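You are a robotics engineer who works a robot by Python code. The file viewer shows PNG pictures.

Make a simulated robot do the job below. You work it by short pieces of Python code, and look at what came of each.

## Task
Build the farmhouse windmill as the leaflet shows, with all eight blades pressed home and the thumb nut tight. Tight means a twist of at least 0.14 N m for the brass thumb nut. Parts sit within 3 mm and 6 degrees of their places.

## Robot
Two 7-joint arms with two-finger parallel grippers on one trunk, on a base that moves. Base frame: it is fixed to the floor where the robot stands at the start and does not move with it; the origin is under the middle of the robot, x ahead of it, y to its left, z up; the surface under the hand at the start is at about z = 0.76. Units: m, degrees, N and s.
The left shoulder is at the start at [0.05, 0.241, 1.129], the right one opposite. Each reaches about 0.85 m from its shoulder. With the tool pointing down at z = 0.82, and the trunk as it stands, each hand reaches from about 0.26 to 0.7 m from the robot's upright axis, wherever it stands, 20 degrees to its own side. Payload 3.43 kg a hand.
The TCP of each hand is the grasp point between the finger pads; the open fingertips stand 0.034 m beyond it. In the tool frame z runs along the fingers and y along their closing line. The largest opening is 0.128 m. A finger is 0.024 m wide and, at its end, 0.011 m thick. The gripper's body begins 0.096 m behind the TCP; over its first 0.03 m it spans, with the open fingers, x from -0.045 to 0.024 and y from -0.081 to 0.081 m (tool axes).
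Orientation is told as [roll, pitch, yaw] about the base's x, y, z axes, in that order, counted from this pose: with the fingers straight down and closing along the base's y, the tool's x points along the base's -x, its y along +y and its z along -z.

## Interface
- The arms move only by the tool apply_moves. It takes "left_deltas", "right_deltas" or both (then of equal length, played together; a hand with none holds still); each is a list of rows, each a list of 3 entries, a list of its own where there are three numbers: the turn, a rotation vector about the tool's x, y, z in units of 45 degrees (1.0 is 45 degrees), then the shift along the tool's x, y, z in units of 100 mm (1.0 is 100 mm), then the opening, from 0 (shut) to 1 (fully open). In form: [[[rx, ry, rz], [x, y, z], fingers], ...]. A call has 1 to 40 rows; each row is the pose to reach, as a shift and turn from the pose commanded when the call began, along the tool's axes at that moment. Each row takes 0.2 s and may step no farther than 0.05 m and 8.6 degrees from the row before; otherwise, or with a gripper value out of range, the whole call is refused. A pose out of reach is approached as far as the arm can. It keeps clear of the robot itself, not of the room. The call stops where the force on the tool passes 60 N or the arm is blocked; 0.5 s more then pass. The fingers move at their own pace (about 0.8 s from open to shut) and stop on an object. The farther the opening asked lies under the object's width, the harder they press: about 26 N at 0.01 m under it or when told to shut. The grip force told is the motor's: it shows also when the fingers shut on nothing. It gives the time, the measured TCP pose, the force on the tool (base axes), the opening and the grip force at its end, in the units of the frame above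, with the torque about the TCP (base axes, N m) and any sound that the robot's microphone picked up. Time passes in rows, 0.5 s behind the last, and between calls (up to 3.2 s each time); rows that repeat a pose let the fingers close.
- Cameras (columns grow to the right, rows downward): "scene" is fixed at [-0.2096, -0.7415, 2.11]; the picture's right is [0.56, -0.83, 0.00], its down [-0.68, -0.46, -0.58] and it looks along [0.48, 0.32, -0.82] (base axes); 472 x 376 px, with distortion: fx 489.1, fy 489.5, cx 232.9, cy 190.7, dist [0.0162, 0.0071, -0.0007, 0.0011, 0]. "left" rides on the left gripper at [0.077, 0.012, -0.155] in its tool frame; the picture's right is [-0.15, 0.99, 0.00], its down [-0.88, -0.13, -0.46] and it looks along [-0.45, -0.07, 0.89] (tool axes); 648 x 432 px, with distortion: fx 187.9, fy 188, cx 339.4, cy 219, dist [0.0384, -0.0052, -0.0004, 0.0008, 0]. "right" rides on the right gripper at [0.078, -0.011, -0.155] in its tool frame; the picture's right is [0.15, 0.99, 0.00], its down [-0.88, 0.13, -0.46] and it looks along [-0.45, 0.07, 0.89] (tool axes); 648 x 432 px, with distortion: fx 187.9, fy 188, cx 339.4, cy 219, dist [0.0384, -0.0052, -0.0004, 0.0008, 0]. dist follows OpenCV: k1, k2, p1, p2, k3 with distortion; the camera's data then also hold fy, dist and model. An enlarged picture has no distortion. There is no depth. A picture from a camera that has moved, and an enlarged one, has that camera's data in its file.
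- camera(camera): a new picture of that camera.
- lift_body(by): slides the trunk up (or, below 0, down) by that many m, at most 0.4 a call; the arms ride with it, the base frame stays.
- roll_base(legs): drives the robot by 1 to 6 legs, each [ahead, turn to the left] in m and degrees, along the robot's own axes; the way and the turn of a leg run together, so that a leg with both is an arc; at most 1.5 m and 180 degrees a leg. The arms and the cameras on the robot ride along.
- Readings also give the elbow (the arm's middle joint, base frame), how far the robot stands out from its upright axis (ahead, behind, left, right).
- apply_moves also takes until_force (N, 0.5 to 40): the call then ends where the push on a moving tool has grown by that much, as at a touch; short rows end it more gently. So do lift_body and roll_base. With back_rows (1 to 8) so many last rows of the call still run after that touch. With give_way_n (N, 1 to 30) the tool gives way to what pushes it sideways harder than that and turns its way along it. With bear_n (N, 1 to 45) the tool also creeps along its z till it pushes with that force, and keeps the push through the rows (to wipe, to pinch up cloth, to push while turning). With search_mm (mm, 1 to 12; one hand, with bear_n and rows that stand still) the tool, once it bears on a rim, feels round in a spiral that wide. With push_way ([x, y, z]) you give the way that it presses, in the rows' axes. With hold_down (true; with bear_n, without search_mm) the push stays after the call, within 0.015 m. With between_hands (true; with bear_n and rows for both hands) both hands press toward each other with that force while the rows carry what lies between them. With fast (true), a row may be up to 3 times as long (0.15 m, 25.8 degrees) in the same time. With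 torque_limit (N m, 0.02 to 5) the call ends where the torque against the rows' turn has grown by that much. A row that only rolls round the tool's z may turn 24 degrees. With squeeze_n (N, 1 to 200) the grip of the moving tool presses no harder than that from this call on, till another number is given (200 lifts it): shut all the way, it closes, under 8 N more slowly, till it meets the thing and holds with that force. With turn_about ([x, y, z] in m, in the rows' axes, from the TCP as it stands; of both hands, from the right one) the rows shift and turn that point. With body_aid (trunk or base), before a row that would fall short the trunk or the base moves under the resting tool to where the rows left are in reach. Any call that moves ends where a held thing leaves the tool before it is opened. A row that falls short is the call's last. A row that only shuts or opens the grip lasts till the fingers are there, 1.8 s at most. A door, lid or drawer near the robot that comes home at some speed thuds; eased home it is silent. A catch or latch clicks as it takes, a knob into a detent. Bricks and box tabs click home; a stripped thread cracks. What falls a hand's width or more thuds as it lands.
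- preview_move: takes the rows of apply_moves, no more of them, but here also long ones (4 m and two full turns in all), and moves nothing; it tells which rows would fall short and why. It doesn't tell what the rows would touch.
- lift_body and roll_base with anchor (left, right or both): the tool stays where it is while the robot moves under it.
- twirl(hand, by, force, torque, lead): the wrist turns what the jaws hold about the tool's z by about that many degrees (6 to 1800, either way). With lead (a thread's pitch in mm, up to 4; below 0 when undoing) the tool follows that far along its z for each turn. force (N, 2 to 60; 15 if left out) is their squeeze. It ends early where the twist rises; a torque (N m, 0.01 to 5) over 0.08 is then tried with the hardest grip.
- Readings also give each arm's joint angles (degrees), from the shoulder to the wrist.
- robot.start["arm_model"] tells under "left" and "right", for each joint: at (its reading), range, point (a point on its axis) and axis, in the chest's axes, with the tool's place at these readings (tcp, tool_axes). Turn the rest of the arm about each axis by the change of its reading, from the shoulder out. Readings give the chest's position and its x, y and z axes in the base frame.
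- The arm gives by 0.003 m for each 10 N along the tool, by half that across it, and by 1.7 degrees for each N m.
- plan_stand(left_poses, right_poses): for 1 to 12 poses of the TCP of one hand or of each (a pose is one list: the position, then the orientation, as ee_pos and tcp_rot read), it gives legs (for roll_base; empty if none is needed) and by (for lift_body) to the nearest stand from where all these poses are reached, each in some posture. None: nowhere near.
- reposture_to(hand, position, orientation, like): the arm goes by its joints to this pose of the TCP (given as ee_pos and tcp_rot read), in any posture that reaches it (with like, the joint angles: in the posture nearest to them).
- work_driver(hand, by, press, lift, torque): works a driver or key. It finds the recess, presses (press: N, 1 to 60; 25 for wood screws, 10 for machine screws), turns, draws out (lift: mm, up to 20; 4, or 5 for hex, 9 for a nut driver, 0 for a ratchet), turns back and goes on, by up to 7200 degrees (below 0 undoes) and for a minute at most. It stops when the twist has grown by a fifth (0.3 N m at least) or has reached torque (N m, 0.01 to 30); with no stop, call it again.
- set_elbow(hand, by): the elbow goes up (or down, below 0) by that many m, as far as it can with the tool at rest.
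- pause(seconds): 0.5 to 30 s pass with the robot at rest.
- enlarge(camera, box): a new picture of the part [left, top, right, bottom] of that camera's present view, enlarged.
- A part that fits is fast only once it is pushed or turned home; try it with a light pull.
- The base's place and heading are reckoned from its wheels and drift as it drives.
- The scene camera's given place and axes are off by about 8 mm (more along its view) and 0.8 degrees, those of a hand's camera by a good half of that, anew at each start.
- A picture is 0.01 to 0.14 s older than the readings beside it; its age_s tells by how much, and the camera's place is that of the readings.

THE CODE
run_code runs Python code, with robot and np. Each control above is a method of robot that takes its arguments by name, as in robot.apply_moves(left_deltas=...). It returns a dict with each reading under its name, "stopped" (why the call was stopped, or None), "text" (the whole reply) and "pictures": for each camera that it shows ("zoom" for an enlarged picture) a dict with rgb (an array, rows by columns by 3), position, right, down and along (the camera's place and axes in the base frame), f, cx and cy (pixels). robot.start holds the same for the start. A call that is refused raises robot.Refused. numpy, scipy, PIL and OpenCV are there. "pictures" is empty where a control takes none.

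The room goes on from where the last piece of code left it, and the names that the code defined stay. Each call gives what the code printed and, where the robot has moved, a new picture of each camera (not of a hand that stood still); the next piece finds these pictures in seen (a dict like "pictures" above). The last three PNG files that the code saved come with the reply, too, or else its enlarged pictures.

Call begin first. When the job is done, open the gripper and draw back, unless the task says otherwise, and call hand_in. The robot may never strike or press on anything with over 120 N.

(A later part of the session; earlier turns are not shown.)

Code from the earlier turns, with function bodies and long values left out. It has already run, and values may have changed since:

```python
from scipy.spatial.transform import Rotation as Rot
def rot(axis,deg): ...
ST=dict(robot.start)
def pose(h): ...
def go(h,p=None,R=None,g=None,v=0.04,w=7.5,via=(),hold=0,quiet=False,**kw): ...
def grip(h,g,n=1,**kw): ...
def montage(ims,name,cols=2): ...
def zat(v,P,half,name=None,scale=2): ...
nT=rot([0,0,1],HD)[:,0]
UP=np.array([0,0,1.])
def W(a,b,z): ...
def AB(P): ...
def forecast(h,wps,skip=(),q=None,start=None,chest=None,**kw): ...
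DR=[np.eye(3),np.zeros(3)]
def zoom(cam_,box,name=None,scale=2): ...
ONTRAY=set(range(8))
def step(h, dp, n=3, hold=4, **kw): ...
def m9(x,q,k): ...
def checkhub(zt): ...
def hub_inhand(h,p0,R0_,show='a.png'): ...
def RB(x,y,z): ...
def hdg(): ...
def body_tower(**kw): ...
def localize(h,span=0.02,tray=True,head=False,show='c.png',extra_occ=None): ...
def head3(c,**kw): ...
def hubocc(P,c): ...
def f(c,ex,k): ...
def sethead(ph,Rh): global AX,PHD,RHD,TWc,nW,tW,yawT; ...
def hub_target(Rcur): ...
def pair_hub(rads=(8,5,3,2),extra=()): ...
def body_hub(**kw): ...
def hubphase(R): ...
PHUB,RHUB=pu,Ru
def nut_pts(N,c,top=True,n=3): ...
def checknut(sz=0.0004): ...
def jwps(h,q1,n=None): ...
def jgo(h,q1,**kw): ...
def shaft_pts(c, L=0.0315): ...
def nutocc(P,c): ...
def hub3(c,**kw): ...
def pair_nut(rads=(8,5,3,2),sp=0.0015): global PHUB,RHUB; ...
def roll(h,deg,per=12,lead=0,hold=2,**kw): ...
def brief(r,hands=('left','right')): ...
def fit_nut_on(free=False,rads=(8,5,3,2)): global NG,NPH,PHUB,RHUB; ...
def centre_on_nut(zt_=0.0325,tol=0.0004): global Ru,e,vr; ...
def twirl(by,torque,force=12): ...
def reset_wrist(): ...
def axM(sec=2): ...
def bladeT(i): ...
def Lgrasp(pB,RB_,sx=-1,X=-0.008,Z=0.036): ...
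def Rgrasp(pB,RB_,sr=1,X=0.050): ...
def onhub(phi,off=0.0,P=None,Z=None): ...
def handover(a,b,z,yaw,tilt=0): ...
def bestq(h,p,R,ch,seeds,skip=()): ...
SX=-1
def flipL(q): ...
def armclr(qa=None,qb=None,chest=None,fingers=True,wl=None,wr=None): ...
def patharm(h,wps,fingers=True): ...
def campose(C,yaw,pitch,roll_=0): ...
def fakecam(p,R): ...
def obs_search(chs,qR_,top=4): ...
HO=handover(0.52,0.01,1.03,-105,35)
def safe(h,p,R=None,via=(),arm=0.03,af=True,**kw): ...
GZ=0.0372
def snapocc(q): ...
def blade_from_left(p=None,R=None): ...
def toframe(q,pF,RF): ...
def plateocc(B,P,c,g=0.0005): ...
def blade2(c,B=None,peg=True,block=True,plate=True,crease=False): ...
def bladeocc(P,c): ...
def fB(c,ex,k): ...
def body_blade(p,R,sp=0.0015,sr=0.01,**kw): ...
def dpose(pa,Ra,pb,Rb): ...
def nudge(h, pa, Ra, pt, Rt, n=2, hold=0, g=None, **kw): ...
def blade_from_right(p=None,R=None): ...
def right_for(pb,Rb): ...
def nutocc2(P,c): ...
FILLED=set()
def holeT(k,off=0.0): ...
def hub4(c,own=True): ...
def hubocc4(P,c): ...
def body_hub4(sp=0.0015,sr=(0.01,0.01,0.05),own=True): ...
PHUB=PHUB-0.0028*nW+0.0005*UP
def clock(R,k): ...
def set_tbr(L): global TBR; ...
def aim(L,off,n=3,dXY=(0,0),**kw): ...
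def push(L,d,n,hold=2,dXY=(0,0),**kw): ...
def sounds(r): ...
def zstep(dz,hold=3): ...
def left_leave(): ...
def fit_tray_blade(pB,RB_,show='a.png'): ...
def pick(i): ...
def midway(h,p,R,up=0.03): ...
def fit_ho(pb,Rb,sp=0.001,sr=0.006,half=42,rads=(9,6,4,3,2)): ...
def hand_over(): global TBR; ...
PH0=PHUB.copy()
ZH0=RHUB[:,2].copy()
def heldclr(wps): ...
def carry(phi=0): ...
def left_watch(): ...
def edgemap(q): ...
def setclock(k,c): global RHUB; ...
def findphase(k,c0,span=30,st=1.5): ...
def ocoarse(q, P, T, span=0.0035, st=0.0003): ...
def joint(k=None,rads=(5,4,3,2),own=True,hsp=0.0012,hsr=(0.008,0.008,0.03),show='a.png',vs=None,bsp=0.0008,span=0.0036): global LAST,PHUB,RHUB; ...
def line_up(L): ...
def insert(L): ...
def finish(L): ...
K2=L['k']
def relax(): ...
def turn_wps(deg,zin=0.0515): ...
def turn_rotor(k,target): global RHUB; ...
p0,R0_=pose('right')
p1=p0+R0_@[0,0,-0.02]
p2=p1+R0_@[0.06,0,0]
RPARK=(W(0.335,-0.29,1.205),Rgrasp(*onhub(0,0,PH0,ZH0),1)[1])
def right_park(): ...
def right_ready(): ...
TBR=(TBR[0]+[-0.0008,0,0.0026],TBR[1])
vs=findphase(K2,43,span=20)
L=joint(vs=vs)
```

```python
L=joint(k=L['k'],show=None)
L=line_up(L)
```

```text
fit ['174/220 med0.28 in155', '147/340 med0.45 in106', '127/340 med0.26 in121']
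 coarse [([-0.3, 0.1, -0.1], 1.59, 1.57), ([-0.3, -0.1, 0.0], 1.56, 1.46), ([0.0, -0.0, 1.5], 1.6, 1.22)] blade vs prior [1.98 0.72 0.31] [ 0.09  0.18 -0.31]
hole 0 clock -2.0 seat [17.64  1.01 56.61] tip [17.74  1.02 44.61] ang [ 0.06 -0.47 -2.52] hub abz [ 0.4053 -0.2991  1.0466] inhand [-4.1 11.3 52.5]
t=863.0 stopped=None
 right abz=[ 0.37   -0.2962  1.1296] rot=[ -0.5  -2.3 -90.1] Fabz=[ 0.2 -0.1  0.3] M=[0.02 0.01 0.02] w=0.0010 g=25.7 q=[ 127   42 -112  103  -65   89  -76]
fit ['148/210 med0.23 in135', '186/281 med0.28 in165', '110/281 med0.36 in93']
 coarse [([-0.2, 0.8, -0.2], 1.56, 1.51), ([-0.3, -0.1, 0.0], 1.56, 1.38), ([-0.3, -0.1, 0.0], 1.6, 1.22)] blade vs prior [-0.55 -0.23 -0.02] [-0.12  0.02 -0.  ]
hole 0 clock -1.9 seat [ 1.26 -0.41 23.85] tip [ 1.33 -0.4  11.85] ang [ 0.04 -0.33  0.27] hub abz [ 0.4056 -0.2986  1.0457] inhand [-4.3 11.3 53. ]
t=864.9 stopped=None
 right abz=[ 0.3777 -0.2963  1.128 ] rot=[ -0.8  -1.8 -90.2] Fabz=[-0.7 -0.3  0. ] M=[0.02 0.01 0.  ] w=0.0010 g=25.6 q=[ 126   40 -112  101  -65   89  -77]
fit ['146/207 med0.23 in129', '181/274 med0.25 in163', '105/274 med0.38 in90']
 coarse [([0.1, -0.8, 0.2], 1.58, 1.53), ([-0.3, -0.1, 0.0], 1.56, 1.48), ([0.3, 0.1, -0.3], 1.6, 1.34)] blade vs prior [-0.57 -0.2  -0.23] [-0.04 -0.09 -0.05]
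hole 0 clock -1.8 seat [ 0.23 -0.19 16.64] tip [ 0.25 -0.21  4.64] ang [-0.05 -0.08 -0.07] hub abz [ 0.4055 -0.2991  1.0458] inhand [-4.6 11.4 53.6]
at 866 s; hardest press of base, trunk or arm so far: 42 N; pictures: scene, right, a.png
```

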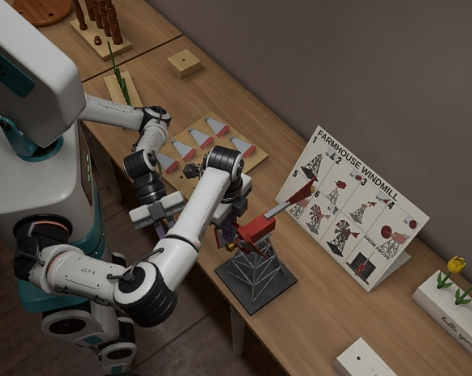

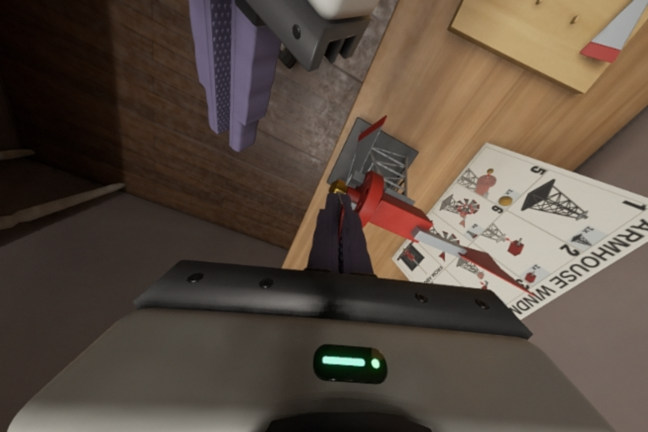

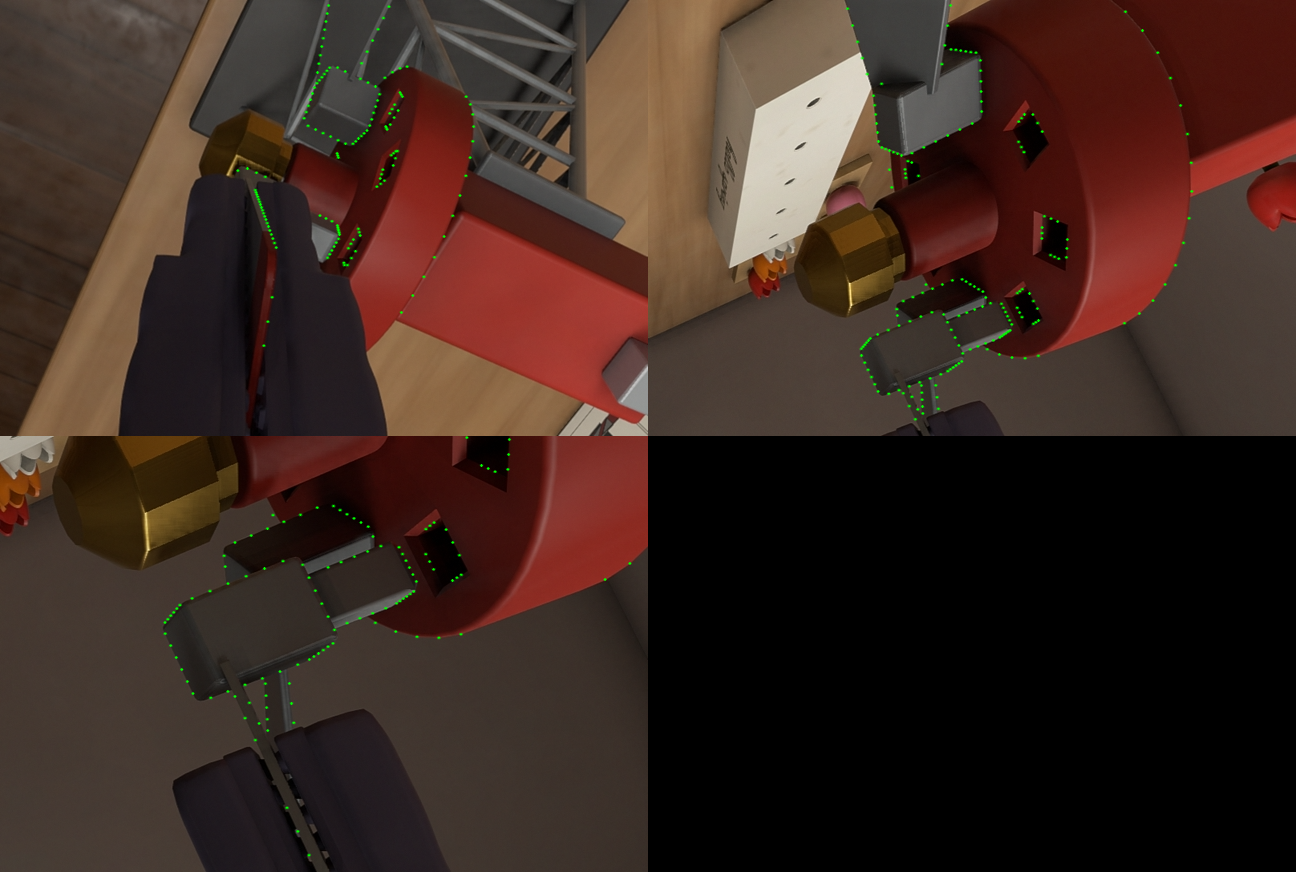

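```python
L=insert(L); K3=L['k']; FILLED.add(K3); relax()
def let_swing(k):
    turn_rotor(k,-9)
    grip('right',0.45,1)
    p0,R0_=pose('right'); go('right',p0-0.095*R0_[:,2],R0_,v=0.025)
let_swing(K3)
for i in range(2):
    z=zoom('left',[400,0,640,250],'z%d.png'%i,scale=1); robot.pause(seconds=1)
```

```text
t=868.5 stopped=None
 right abz=[ 0.3876 -0.2971  1.1284] rot=[ -0.8  -1.8 -90.2] Fabz=[-0.9 -0.5 -0.7] M=[0.02 0.03 0.04] w=0.0010 g=25.8 q=[ 126   38 -112   99  -64   89  -78]
   F in hole axes [-0.   0.2  0.1]
fit ['120/194 med0.29 in108', '146/268 med0.34 in136', '91/268 med0.36 in82']
 coarse [([0.3, -1.0, 0.2], 1.56, 1.42), ([-0.0, 0.1, -0.3], 1.57, 1.41), ([0.3, 0.1, 0.9], 1.58, 1.3)] blade vs prior [0.23 0.17 0.19] [-0.15  0.05 -0.08]
hole 0 clock -1.6 seat [-0.16  0.14  6.68] tip [-0.15  0.16 -5.32] ang [ 0.07 -0.03  0.03] hub abz [ 0.4056 -0.3002  1.0455] inhand [-4.4 11.3 53.3]
  dz -1.5 F [-0.5 -0.  -0.4] [ 0.3875 -0.2956  1.1279] [] 
  dz -1.5 F [-0.3  0.  -0.4] [ 0.3909 -0.2962  1.1271] [] 
  dz -1.5 F [ 0.2 -0.3 -0.4] [ 0.3917 -0.296   1.1275] [] 
  dz -1.5 F [ 0.7 -0.5 -0.2] [ 0.3943 -0.2954  1.1276] ['heard: snap'] 
  dz -1.5 F [0.2 0.7 0.9] [ 0.3947 -0.2957  1.1277] [] 
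  dz -1.5 F [2.6 0.5 4.8] [ 0.3951 -0.2962  1.129 ] [] 
snap True
  dz 1.2 F [ 2.6 -0.4  3.4] [ 0.395  -0.2959  1.1289] [] 
  dz 1.2 F [2.3 0.4 1.4] [ 0.3945 -0.2964  1.1284] [] 
  dz 1.2 F [0.6 0.4 0.4] [ 0.3938 -0.2962  1.1271] [] 
  dz 1.2 F [-0.2 -0.1 -1.1] [ 0.3918 -0.297   1.1282] [] 
  dz 1.2 F [-0.1  0.3 -2.5] [ 0.3912 -0.2967  1.1281] [] 
fit ['105/192 med0.18 in97', '158/297 med0.26 in147', '107/297 med0.36 in89']
 coarse [([-2.0, 0.8, -0.4], 1.48, 1.41), ([1.2, 0.2, 0.9], 1.55, 1.42), ([0.0, 0.0, 0.0], 1.58, 1.33)] blade vs prior [0.03 0.15 0.1 ] [-0.14  0.01 -0.09]
hole 0 clock -1.1 seat [0.12 0.5  0.3 ] tip [  0.2    0.52 -11.7 ] ang [ 0.1  -0.37  0.56] hub abz [ 0.404  -0.2998  1.045 ] inhand [-4.4 11.4 53.5]
  dz -1.8 F [ 0.2  0.5 -0.7] [ 0.3921 -0.2972  1.1273] [] 
  F [ 0.3 -0.2 -0.5]
turned [ 1.9 -0.6  1. ] [ 127.   33. -113.  100.  -68.   90.  -72.] None []
t=884.3 stopped=None
 right abz=[ 0.3927 -0.2853  1.1274] rot=[ -3.2  -9.2 -90. ] Fabz=[ 0.1 -0.2 -1.6] M=[0.   0.   0.05] w=0.0010 g=26.0 q=[ 127   33 -113  100  -68   90  -72]
t=885.2 stopped=None
 right abz=[ 0.393  -0.2858  1.128 ] rot=[ -3.2  -9.2 -90. ] Fabz=[-0.3  0.7  0.5] M=[0.01 0.   0.01] w=0.0576 g=0.1 q=[ 127   33 -113  100  -68   90  -72]
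t=886.5 stopped=None
 right abz=[ 0.3927 -0.2687  1.2221] rot=[ -3.2  -9.1 -89.9] Fabz=[-0.1 -0.7  0.3] M=[-0.01  0.03  0.  ] w=0.0576 g=0.0 q=[ 134   28 -108   90  -60  101  -76]
at 889 s; hardest press of base, trunk or arm so far: 42 N; pictures: scene, right, a.png, z0.png, z1.png
```

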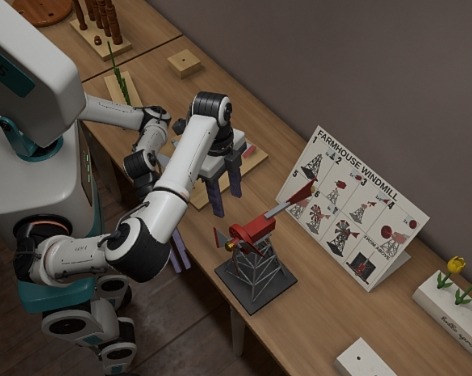

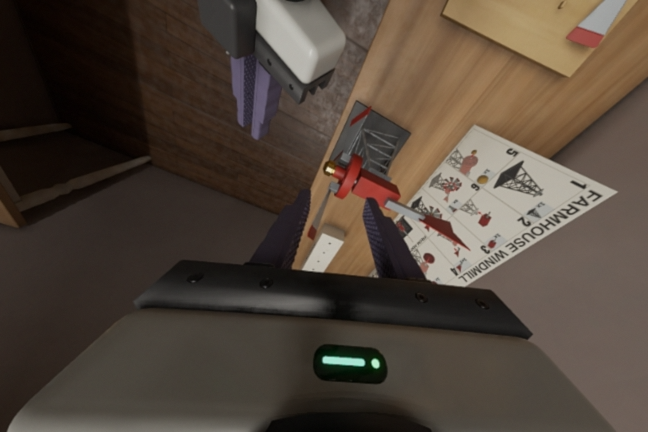

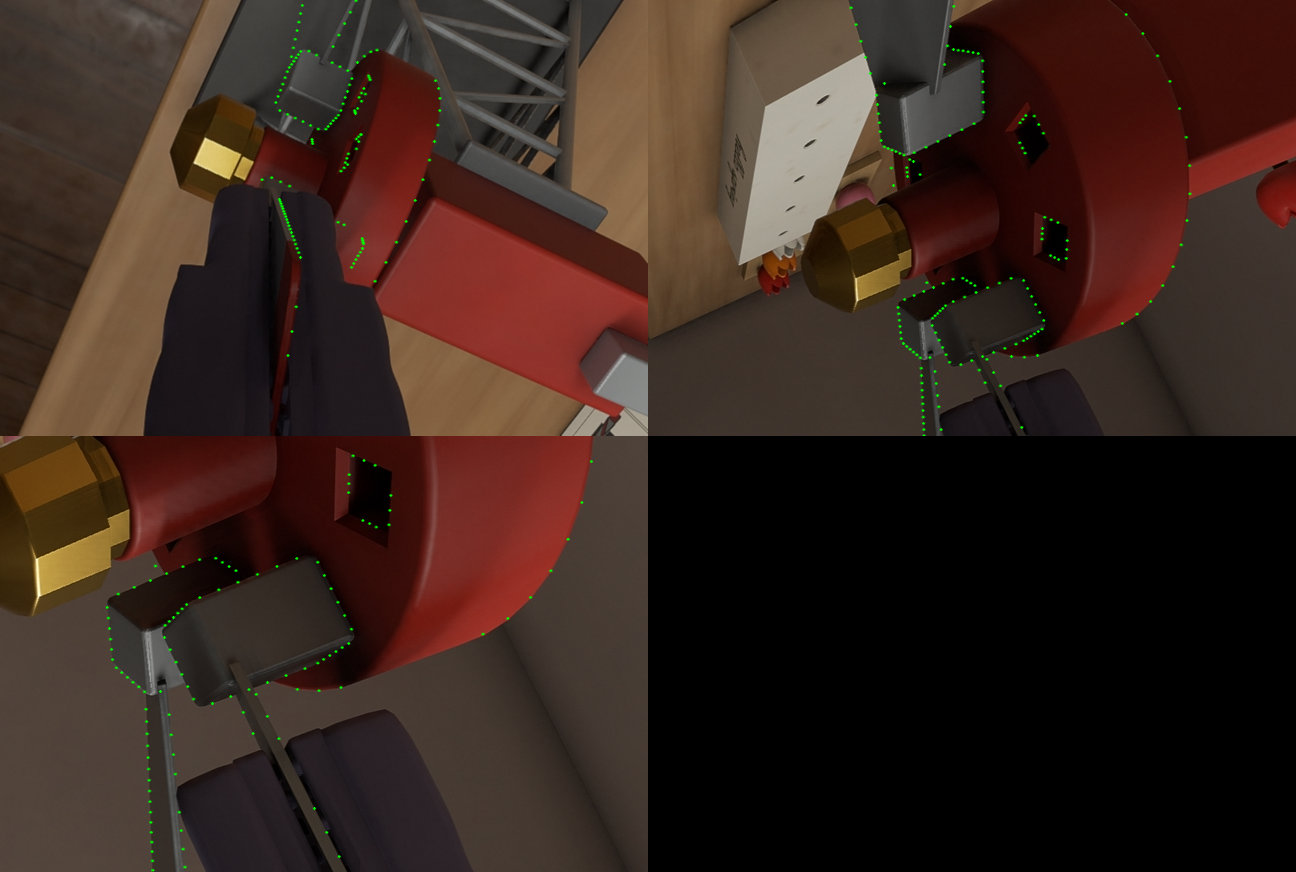

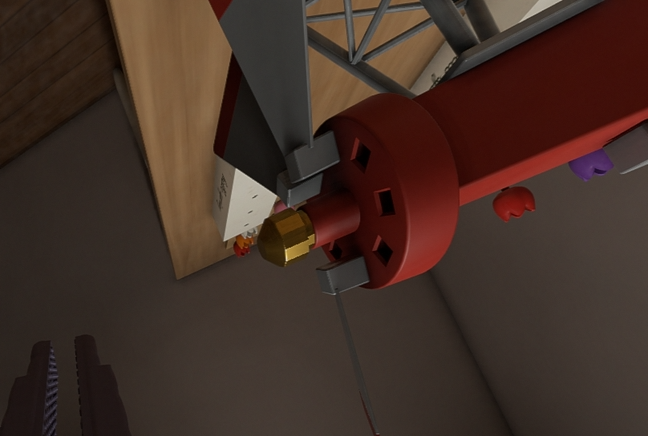

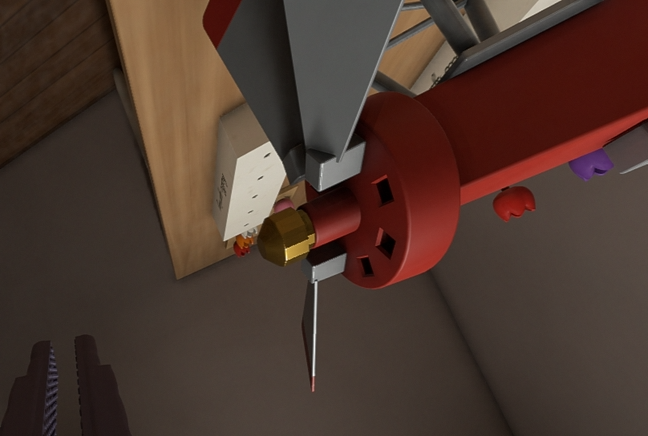

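```python
GX=-0.0102
def pick(i):
    pB,RB_=bladeT(i); pB=pB+RB_@[0,0.001,0]; p,R=Lgrasp(pB,RB_,SX,X=GX,Z=GZ)
    safe('left',p+[0,0,0.03],R,via=[(p+[0,0,0.12],R)],g=0.27,quiet=True)
    v,r_=fit_tray_blade(pB,RB_); print('blade vs map',*dpose(pB,RB_,*r_))
    assert np.abs(dpose(pB,RB_,*r_)[0]).max()<4
    pt,Rt=Lgrasp(*r_,SX,X=GX,Z=GZ)
    r=nudge('left',v['pa'],v['Ra'],pt+[0,0,0.004],Rt,n=4,g=0.22,until_force=4); assert not r['stopped'],r['stopped']
    for it in range(6):
        v,r_=fit_tray_blade(*r_); pt,Rt=Lgrasp(*r_,SX,X=GX,Z=GZ); d,a=dpose(pt,Rt,v['pa'],v['Ra']); print('tool off',d,a)
        if -0.8<d[0]<1.3 and abs(d[1])<1.1 and abs(d[2])<1.3: break
        assert it<5
        r=nudge('left',v['pa'],v['Ra'],v['pa']+0.75*(pt-v['pa']),Rt if it==0 else v['Ra'],n=2,until_force=4); assert not r['stopped'],r['stopped']
    grip('left',0.0,3); assert 0.011<ST['left_gripper_width']<0.0128
    r=step('left',[0,0,0.02],n=6,hold=0,until_force=10); assert not r['stopped']
    assert 0.011<ST['left_gripper_width']<0.0128
    ONTRAY.discard(i)
    p0,R0_=pose('left'); safe('left',p0+[0,0,0.09],R0_,quiet=True)
def right_park2():
    p0,R0_=pose('right'); p1=p0+nT*(0.345-AB(p0)[0])+0.005*UP
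    safe('right',p1,R0_,minclr=0.008,quiet=True,arm=0.02)
    safe('right',*RPARK,minclr=0.008,arm=0.02,g=0.15)
right_park2(); left_leave(); pick(7)
```

```text
Traceback (most recent call last):
  File "code185", line 23, in <module>
    right_park2(); left_leave(); pick(7)
    ~~~~~~~~~~~^^
  File "code185", line 22, in right_park2
    safe('right',*RPARK,minclr=0.008,arm=0.02,g=0.15)
    ~~~~^^^^^^^^^^^^^^^^^^^^^^^^^^^^^^^^^^^^^^^^^^^^^
  File "code150", line 5, in safe
    return sgo(h,p,R,via=via,**kw)
  File "code28", line 15, in sgo
    if c[0]<minclr: raise Exception('clearance %s ikerr %.3f'%(c,e))
                    ^^^^^^^^^^^^^^^^^^^^^^^^^^^^^^^^^^^^^^^^^^^^^^^^
Exception: clearance (0.005, 'rotor', 45) ikerr 0.000
at 890 s; hardest press of base, trunk or arm so far: 42 N; pictures: scene, right
```

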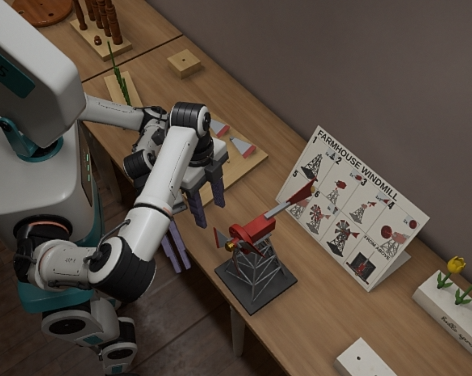

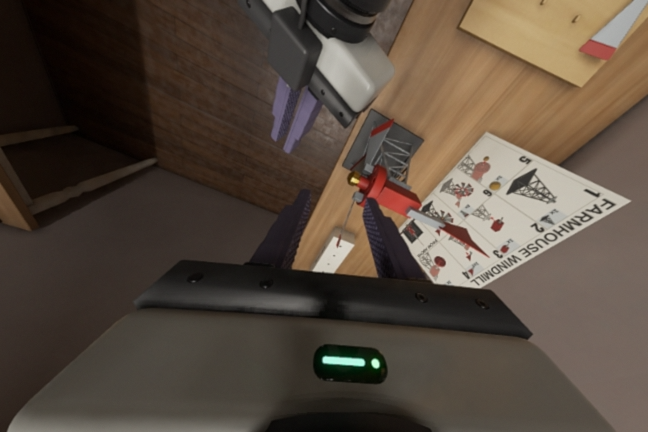

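```python
def right_park2():
    p0,R0_=pose('right'); p1=p0+nT*(0.345-AB(p0)[0])+0.005*UP
    safe('right',p1,R0_,minclr=0.008,quiet=True,arm=0.02); grip('right',0.15,1)
    safe('right',*RPARK,minclr=0.008,arm=0.02,quiet=True)
grip('right',0.15,1); safe('right',*RPARK,minclr=0.008,arm=0.02)
left_leave(); pick(7)
```

```text
t=890.9 stopped=None
 right abz=[ 0.3454 -0.2688  1.227 ] rot=[ -3.   -9.2 -90.1] Fabz=[ 0.2 -0.6  0.3] M=[-0.01 -0.01  0.02] w=0.0197 g=0.0 q=[ 139   35 -108  100  -58  101  -72]
t=891.9 stopped=None
 right abz=[ 0.3367 -0.2903  1.2038] rot=[  0.1   0.  -90.3] Fabz=[0.7 0.1 0.3] M=[0.   0.02 0.  ] w=0.0197 g=0.1 q=[ 135   44 -108  102  -56   98  -77]
  forecast (0.022, 'rotor', 45) now (0.021, 'rotor', 45)
fit ['89/89 med0.27 in75', '53/89 med0.61 in39']
blade vs map [ 1.   -0.03 -0.2 ] [ 0.07 -0.05 -0.02]
fit ['77/77 med0.36 in65', '45/77 med0.48 in37']
tool off [-0.36  0.61 -4.52] [ 0.05 -0.15 -0.11]
fit ['73/73 med0.36 in61', '45/73 med0.61 in31']
tool off [-0.64 -0.11 -1.6 ] [ 0.04 -0.08 -0.14]
fit ['73/73 med0.31 in61', '41/73 med0.43 in33']
tool off [-1.07 -0.13  0.21] [ 0.09 -0.17 -0.12]
fit ['76/76 med0.33 in64', '46/76 med0.53 in32']
tool off [ 0.01  0.01 -0.81] [ 0.11 -0.07 -0.14]
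t=904.9 stopped=None
 left abz=[0.7419 0.1725 0.8158] rot=[   0.1   -0.1 -102. ] Fabz=[ 0.2 -0.6  0. ] M=[-0.    0.01  0.  ] w=0.0123 g=26.5 q=[ 62  37 -65  50  68 -81 -50]
t=907.3 stopped=None
 left abz=[0.7417 0.1735 0.8364] rot=[   0.1    0.  -102. ] Fabz=[-0.1  0.2  0.1] M=[-0.02  0.01 -0.03] w=0.0123 g=26.3 q=[ 63  38 -64  53  68 -83 -49]
at 908 s; hardest press of base, trunk or arm so far: 42 N; pictures: scene, right, left, a.png
```

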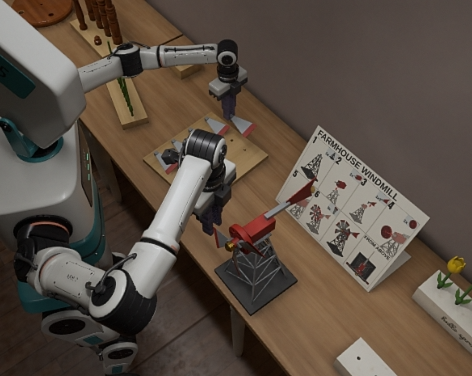

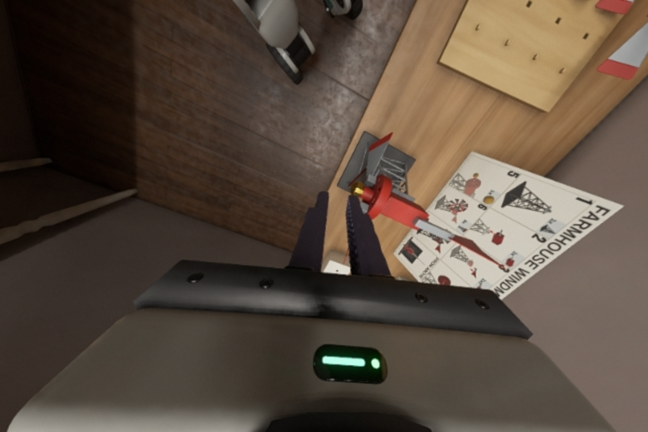

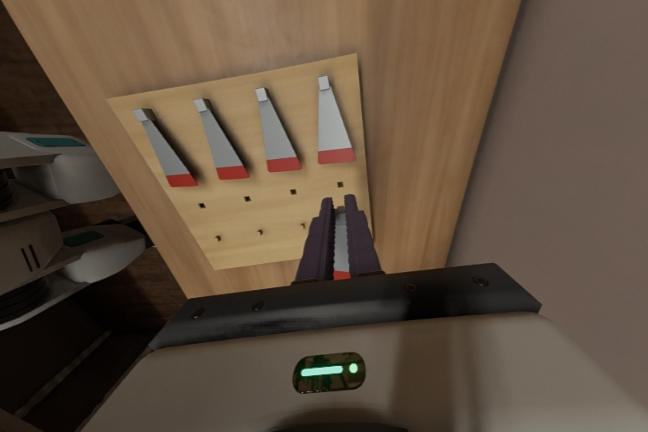

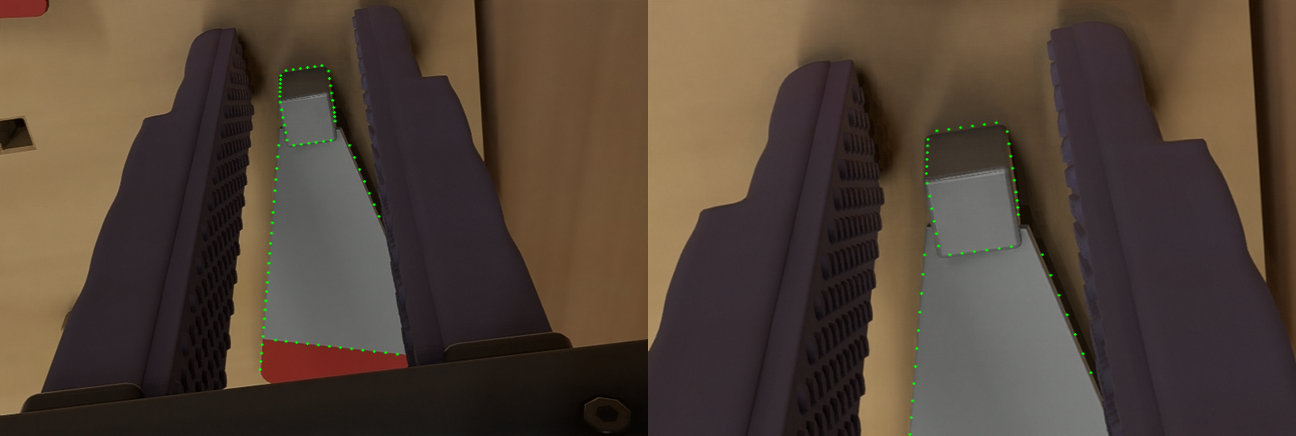

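```python
def bring():
    global TBR
    right_ready(); hand_over(); TBR=(TBR[0]+[-0.0006,0,0.002],TBR[1]); carry(); left_watch()
bring()
vs=findphase(K3,180,span=20)
L=joint(vs=vs); L=joint(k=L['k'])
print([(k,round(clock(RHUB,k),1)) for k in FILLED])
```

```text
t=912.0 stopped=None
 right abz=[ 0.492  -0.0841  1.1934] rot=[-33.5  10.1 162.7] Fabz=[ 0.4  0.6 -0.4] M=[-0.01 -0.02  0.01] w=0.0255 g=0.0 q=[ 130   18 -119   82  -22   62   15]
  forecast (0.02, 'rotor', 45) now (0.095, 'rotor', 24)
fit ['104/108 med0.14 in97']
blade vs left hand [-1.41  0.52  0.84] [0.05 0.75 0.04]
fit ['66/76 med0.16 in64']
right tool off [ 0.12 -0.58 -6.19] [-0.1  -0.1  -0.01]
fit ['67/78 med0.20 in66']
right tool off [-0.03  0.51 -0.94] [ 0.28  0.28 -0.2 ]
fit ['73/82 med0.22 in70']
right tool off [-0.51  0.75  0.44] [-0.21  0.22  0.31]
t=921.0 stopped=None
 right abz=[ 0.5129 -0.0084  1.0803] rot=[-34.3  10.5 161.8] Fabz=[-0.4  0.4  0.3] M=[ 0.08 -0.06  0.06] w=0.0013 g=26.0 q=[ 120    7 -122   85  -25   43   18]
t=922.0 stopped=None
 left abz=[0.5278 0.0441 1.0444] rot=[   0.   -54.9 -122.7] Fabz=[ 0.7  0.5 -0.4] M=[0.04 0.   0.02] w=0.0318 g=0.0 q=[ 41  66 -38 111 116 -62 -51]
TBR [-3.3366 11.4127 50.5904]
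held (0.016, 'rotor') ((0.024, 'rotor', 39), np.float64(5.611920991044534e-16), array([ 132.5779,   47.077 , -113.1905,  107.9765,  -60.9679,   90.4135,  -77.1006])) (0.058, 0.09)
t=927.6 stopped=None
 right abz=[ 0.3376 -0.3019  1.146 ] rot=[  0.3   0.3 -89.8] Fabz=[ 0.4 -1.1  0.2] M=[0.02 0.04 0.01] w=0.0013 g=26.4 q=[ 133   47 -114  107  -60   90  -78]
  forecast (0.024, 'rotor', 39) now (0.022, 'rotor', 39)
t=930.6 stopped=None
 left abz=[ 0.2518 -0.2593  1.0752] rot=[  20.2  -54.4 -143. ] Fabz=[ 0.4 -0.3 -0.3] M=[0.06 0.02 0.01] w=0.0127 g=0.0 q=[ 58   2 -70 119  42 -68  13]
  forecast (0.038, 'rotor', 24) now (0.039, 'rotor', 24)
phase of 0 178.0 score 50.6 median 34.6
fit ['228/287 med0.27 in188', '181/403 med0.39 in161', '120/403 med0.32 in119']
 coarse [([-0.8, 1.0, -0.4], 1.58, 1.56), ([0.9, -0.5, 2.6], 1.57, 1.39), ([0.6, 0.1, 0.3], 1.6, 1.26)] blade vs prior [ 0.37  0.02 -0.12] [ 0.08 -0.06  0.04]
hole 4 clock -2.2 seat [19.37 -4.83 53.36] tip [19.38 -4.67 41.36] ang [ 0.74 -0.04 -2.14] hub abz [ 0.4028 -0.2991  1.0449] inhand [-4.  11.5 52.2]
fit ['224/282 med0.28 in185', '181/402 med0.39 in162', '120/402 med0.34 in119']
 coarse [([-0.4, 0.5, -0.2], 1.58, 1.57), ([1.2, -0.4, 2.6], 1.56, 1.44), ([0.3, 0.0, 0.3], 1.6, 1.23)] blade vs prior [ 0.4   0.03 -0.1 ] [ 0.08 -0.05  0.05]
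hole 4 clock -2.2 seat [19.37 -4.81 53.36] tip [19.37 -4.65 41.36] ang [ 0.74 -0.03 -2.14] hub abz [ 0.4028 -0.2991  1.0449] inhand [-3.9 11.5 52.2]
[(0, np.float64(177.8)), (3, np.float64(42.8)), (7, np.float64(-137.2))]
at 933 s; hardest press of base, trunk or arm so far: 42 N; pictures: scene, right, left, a.png
```

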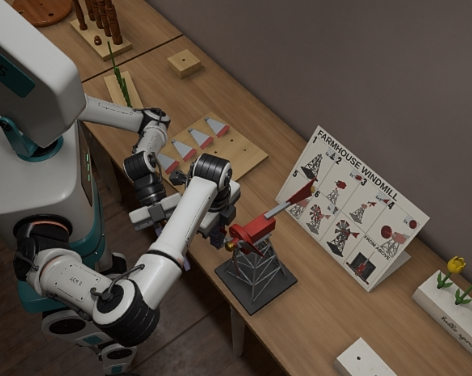

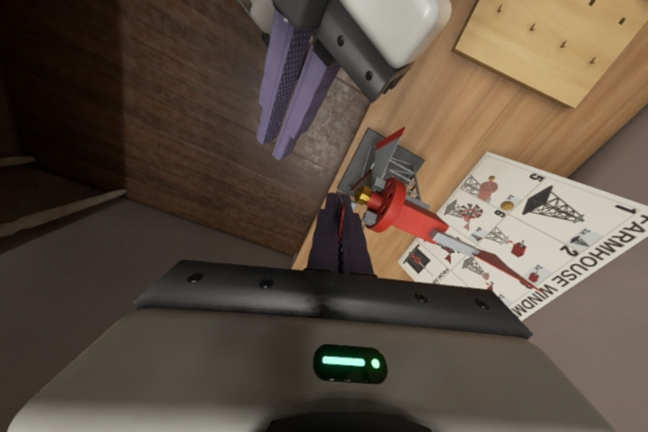

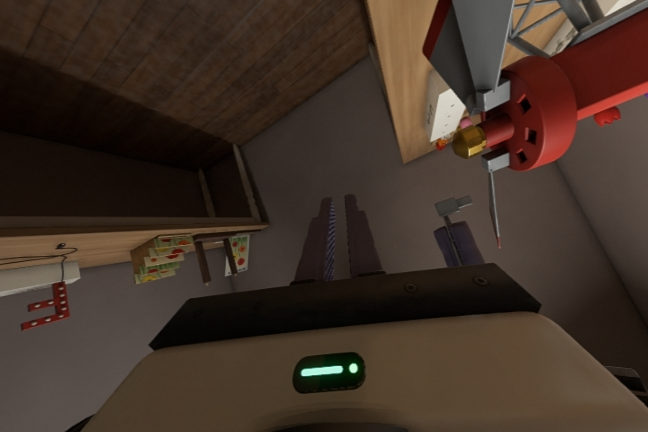

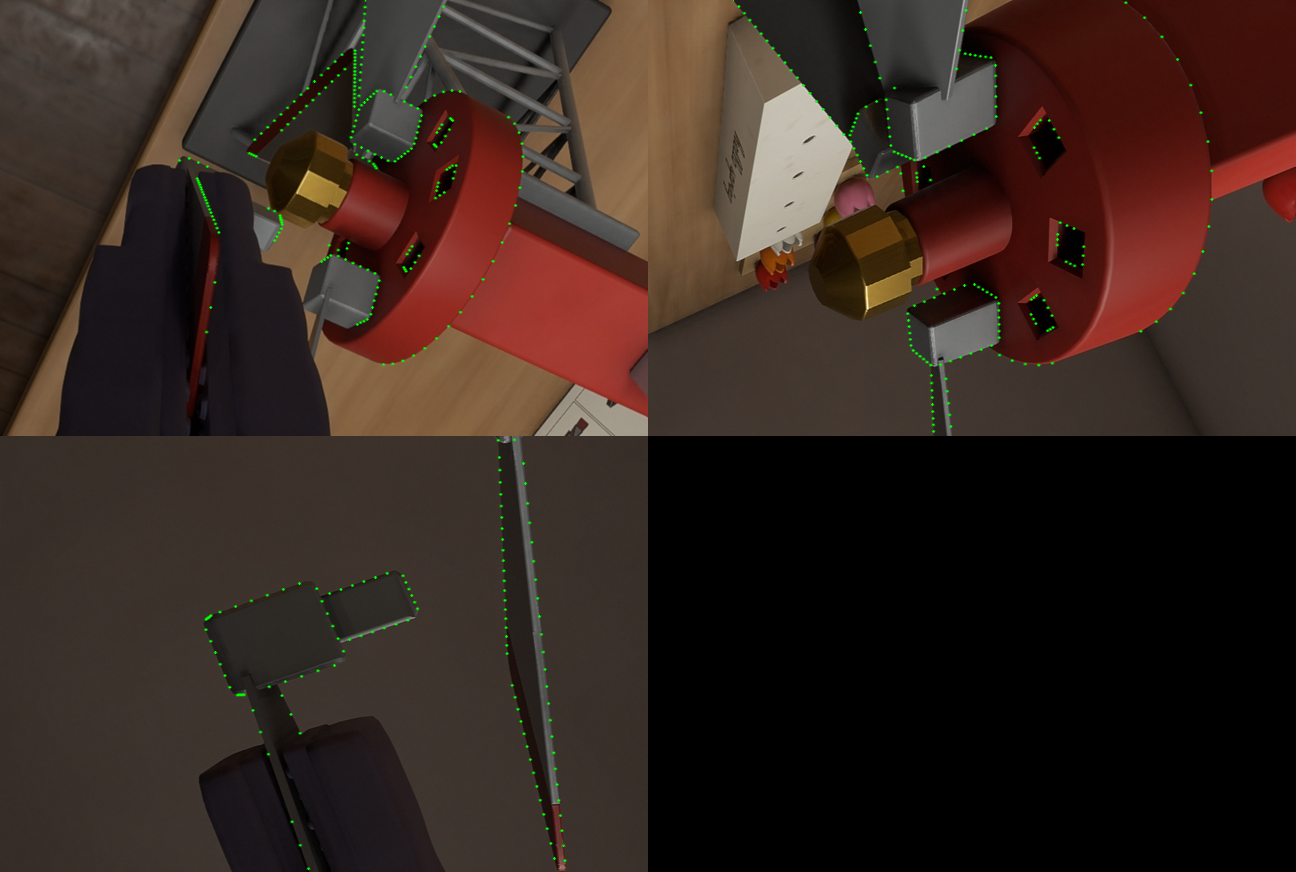

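```python
L=line_up(L)
```

```text
t=934.5 stopped=None
 right abz=[ 0.3682 -0.2939  1.1277] rot=[ -0.3  -1.9 -90.3] Fabz=[ 0.8 -0.1 -0.2] M=[-0.02 -0.01 -0.01] w=0.0013 g=26.1 q=[ 129   41 -114  104  -63   88  -76]
fit ['171/240 med0.23 in156', '220/349 med0.25 in198', '112/349 med0.36 in100']
 coarse [([0.5, 0.7, -0.0], 1.56, 1.54), ([0.4, -0.9, 2.2], 1.56, 1.41), ([-0.0, 0.0, -0.3], 1.59, 1.21)] blade vs prior [-0.64 -0.21 -0.08] [0.07 0.01 0.05]
hole 4 clock -2.1 seat [ 1.45  1.36 23.48] tip [ 1.5   1.38 11.48] ang [ 0.09 -0.21  0.1 ] hub abz [ 0.4039 -0.2988  1.0446] inhand [-4.2 11.5 52.8]
t=936.6 stopped=None
 right abz=[ 0.377  -0.2959  1.1254] rot=[ -0.3  -1.9 -90.5] Fabz=[0.  0.3 0.7] M=[-0.01  0.01 -0.05] w=0.0013 g=26.3 q=[ 128   40 -114  102  -64   87  -77]
fit ['179/245 med0.28 in155', '215/341 med0.35 in188', '111/341 med0.36 in94']
 coarse [([0.8, 0.1, 0.2], 1.55, 1.49), ([-0.4, -1.1, 1.9], 1.57, 1.49), ([0.0, -0.1, 1.2], 1.59, 1.31)] blade vs prior [0.43 0.26 0.12] [ 0.12  0.02 -0.01]
hole 4 clock -2.1 seat [-0.37  0.36 16.01] tip [-0.33  0.4   4.01] ang [ 0.2  -0.16  0.08] hub abz [ 0.4048 -0.2989  1.0443] inhand [-3.9 11.5 52.4]
at 938 s; hardest press of base, trunk or arm so far: 42 N; pictures: scene, right, a.png
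```

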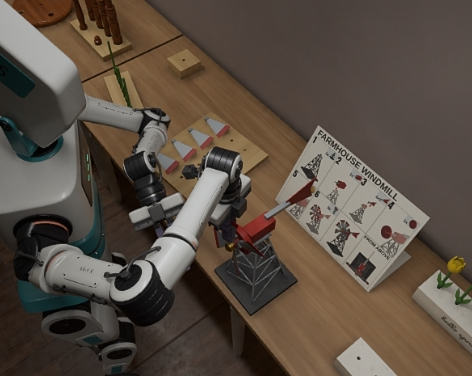

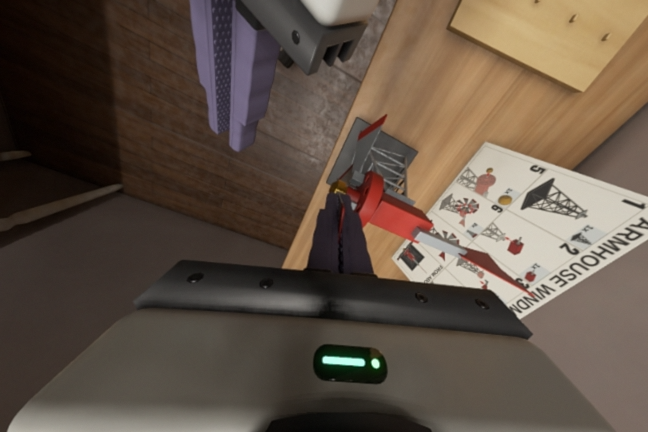

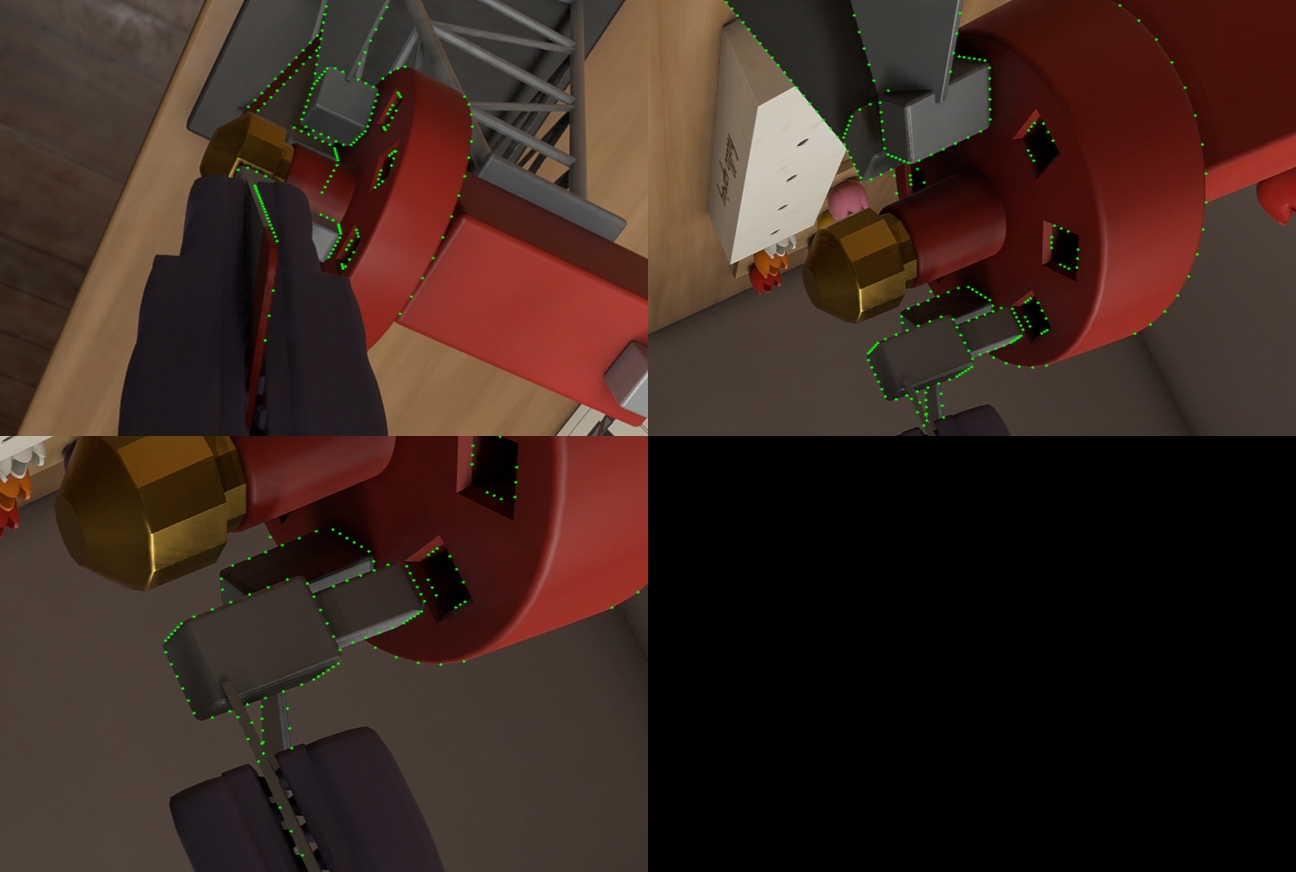

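```python
L=insert(L); K4=L['k']; FILLED.add(K4); relax()
def turn_and_leave(k):
    turn_rotor(k,46)
    grip('right',0.11,2)
    p0,R0_=pose('right'); p1=p0+R0_@[0,0,-0.02]; p2=p1+R0_@[0.06,0,0]
    go('right',p2,R0_,via=[(p1,R0_)],v=0.015)
turn_and_leave(K4); right_park()
z=zoom('left',[400,0,640,250],'z1.png',scale=1)
```

```text
t=940.1 stopped=None
 right abz=[ 0.3854 -0.2957  1.1264] rot=[ -0.5  -1.9 -91. ] Fabz=[-0.2 -1.   0.4] M=[-0.01  0.02 -0.01] w=0.0013 g=25.8 q=[ 127   39 -114  100  -64   87  -77]
   F in hole axes [ 0.1 -0.1 -0.2]
fit ['147/233 med0.24 in134', '188/333 med0.28 in159', '89/333 med0.35 in78']
 coarse [([0.6, 0.2, 0.1], 1.49, 1.4), ([-0.2, -1.0, 2.0], 1.55, 1.34), ([0.6, 0.2, -0.3], 1.58, 1.26)] blade vs prior [-0.64 -0.22  0.01] [-0.23  0.07 -0.1 ]
hole 4 clock -2.1 seat [0.37 0.14 7.36] tip [ 0.22 -0.01 -4.64] ang [-0.73  0.72  0.  ] hub abz [ 0.4049 -0.2987  1.0444] inhand [-4.1 11.4 53. ]
  dz -1.5 F [0.2 0.3 0.3] [ 0.3874 -0.2962  1.1256] [] 
  dz -1.5 F [-0.3  0.5  0. ] [ 0.3882 -0.2967  1.1259] [] 
  dz -1.5 F [-0.3  0.2  0.5] [ 0.3916 -0.2962  1.1268] [] 
  dz -1.5 F [-0.1  0.1  0. ] [ 0.3916 -0.2962  1.1268] [] 
  dz -1.5 F [-0.7  0.3  0.7] [ 0.3946 -0.2966  1.1276] ['heard: snap'] 
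  dz -1.5 F [ 0.2 -0.7  2.4] [ 0.394 -0.296  1.127] [] 
  dz -1.5 F [ 0.9 -0.5  5.1] [ 0.3948 -0.2961  1.1265] [] 
snap True
  dz 1.2 F [0.  0.7 2.3] [ 0.3946 -0.2958  1.1271] [] 
  dz 1.2 F [-0.9  0.2  1. ] [ 0.3944 -0.2959  1.127 ] [] 
  dz 1.2 F [-0.4 -0.7 -0.3] [ 0.3936 -0.2949  1.1265] [] 
  dz 1.2 F [-0.2 -0.3 -0.4] [ 0.3926 -0.2961  1.1267] [] 
  dz 1.2 F [-0.5  0.3 -3. ] [ 0.3924 -0.2967  1.1268] [] 
fit ['128/219 med0.22 in116', '197/366 med0.33 in174', '108/366 med0.31 in88']
 coarse [([-0.2, -0.6, 0.1], 1.49, 1.38), ([-0.0, -0.7, 2.0], 1.47, 1.3), ([0.5, 0.2, -0.9], 1.57, 1.3)] blade vs prior [-0.63 -0.14 -0.11] [-0.19 -0.01 -0.14]
hole 4 clock -1.1 seat [0.03 0.36 0.34] tip [  0.02   0.33 -11.66] ang [-0.12  0.01  0.97] hub abz [ 0.4044 -0.2997  1.0447] inhand [-4.  11.6 53. ]
  dz -1.8 F [ 0.2  0.2 -0.5] [ 0.393  -0.2965  1.127 ] [] 
  F [ 0.2  0.  -0.5]
turned [-0.4  0.3 -0.7] [ 122.   45. -112.   90.  -55.   88.  -90.] None []
turned [-0.1  0.4 -0.1] [ 114.   50. -108.   81.  -46.   90. -102.] None []
turned [-0.3 -0.5 -0.3] [ 105.   50. -107.   69.  -35.   94. -114.] None []
t=961.0 stopped=None
 right abz=[ 0.3917 -0.3553  1.1031] rot=[ 17.   42.2 -84.1] Fabz=[ 0.1  0.3 -0.9] M=[ 0.03 -0.   -0.01] w=0.0142 g=0.0 q=[ 105   50 -107   69  -35   94 -114]
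t=962.7 stopped=None
 right abz=[ 0.3732 -0.3297  1.158 ] rot=[ 17.   42.1 -84.1] Fabz=[ 0.5 -0.4  1.1] M=[0.   0.   0.01] w=0.0142 g=0.0 q=[ 111   54 -104   77  -34   95 -105]
t=965.0 stopped=None
 right abz=[ 0.3348 -0.2916  1.205 ] rot=[  0.6   0.1 -90.3] Fabz=[-0.8 -0.3  0.4] M=[ 0.03 -0.01 -0.02] w=0.0142 g=0.0 q=[ 136   45 -108  102  -56   98  -77]
  forecast (0.02, 'rotor', 45) now (0.025, 'rotor', 45)
at 965 s; hardest press of base, trunk or arm so far: 42 N; pictures: scene, right, a.png, z1.png
```

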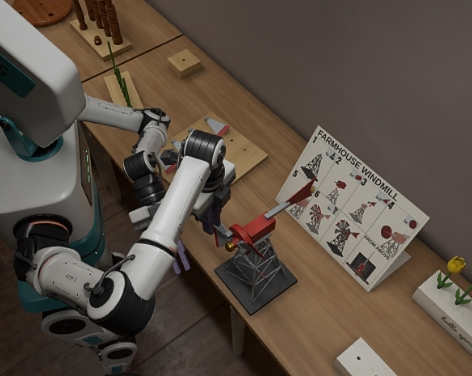

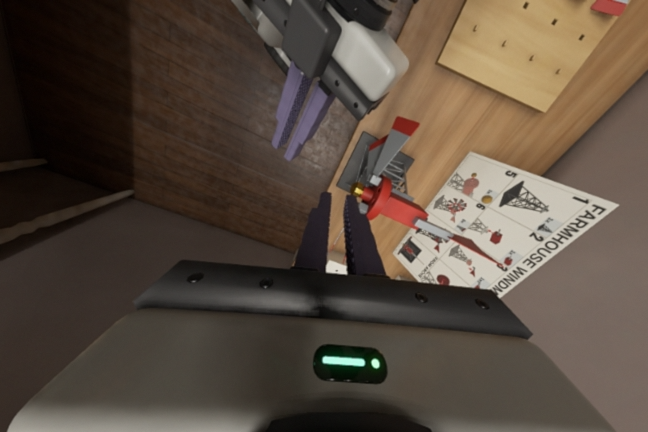

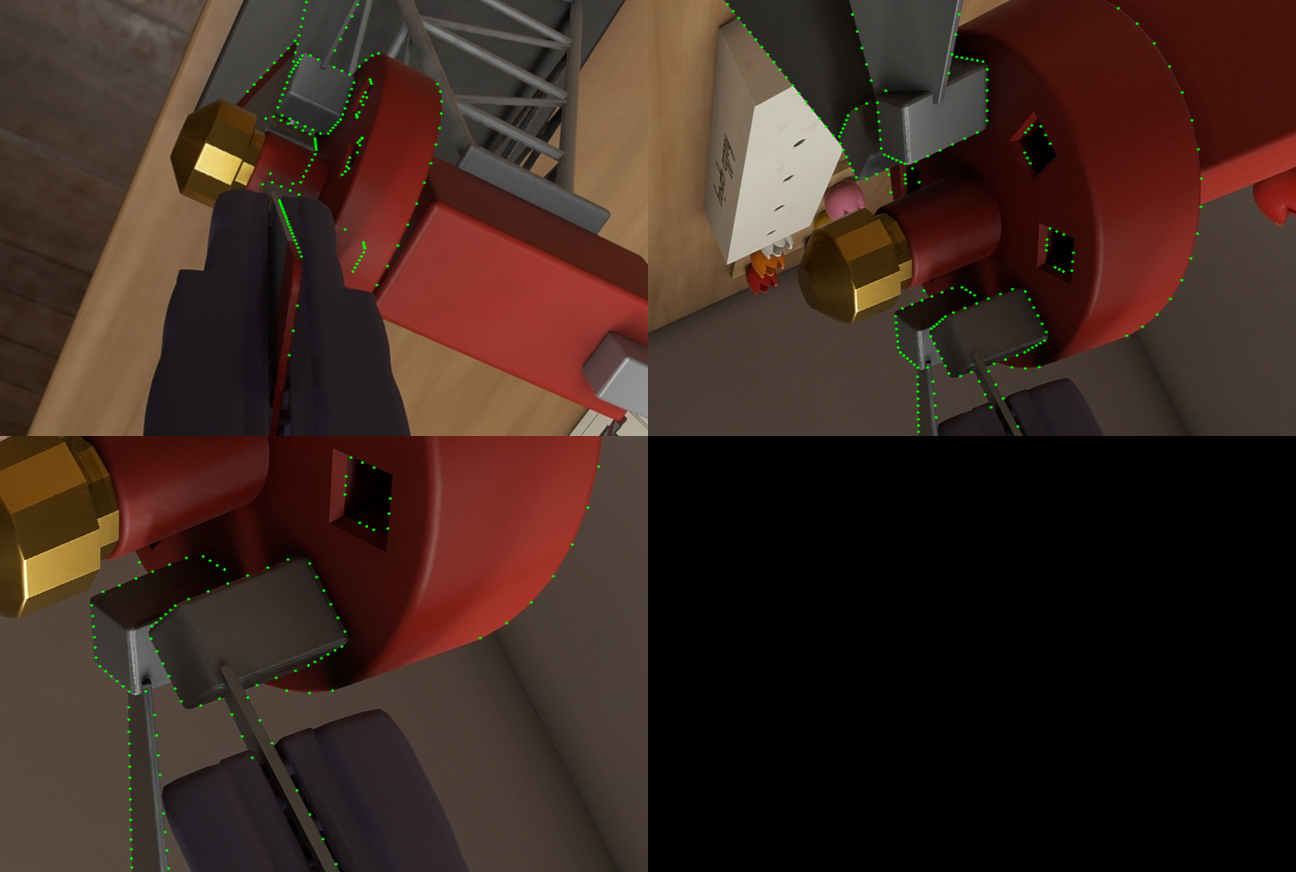

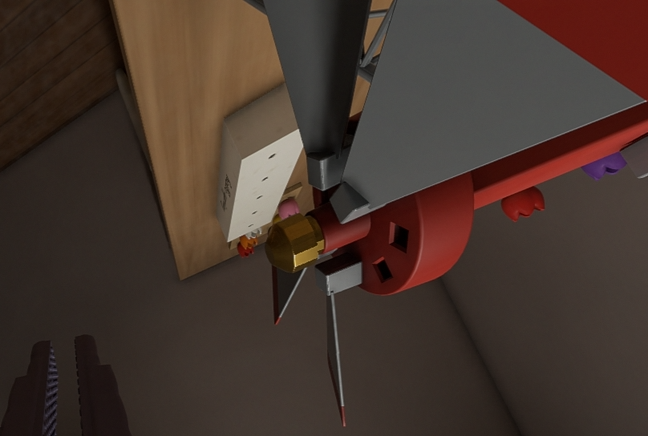

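```python
left_leave(); print(AB(ST['left_elbow']))
for i in (0,1,2,3):
    p,R=Lgrasp(*bladeT(i),SX,X=GX,Z=GZ); c,e,q=forecast('left',[(p+[0,0,0.12],R),(p,R)],skip=('table',),w=0.03); print(i,c,np.round(q))
```

```text
[0.4024 0.497  1.1531]
0 (0.073, 'stems', 26) [ 20.  82. -52. 122.  65. -68. -17.]
1 (0.069, 'stems', 26) [ 29.  75. -52. 106.  71. -74. -31.]
2 (0.083, 'stems', 12) [ 39.  65. -53.  86.  72. -78. -44.]
3 (0.082, 'stems', 18) [ 51.  54. -55.  60.  70. -81. -59.]
at 968 s; hardest press of base, trunk or arm so far: 42 N; pictures: scene, left
```

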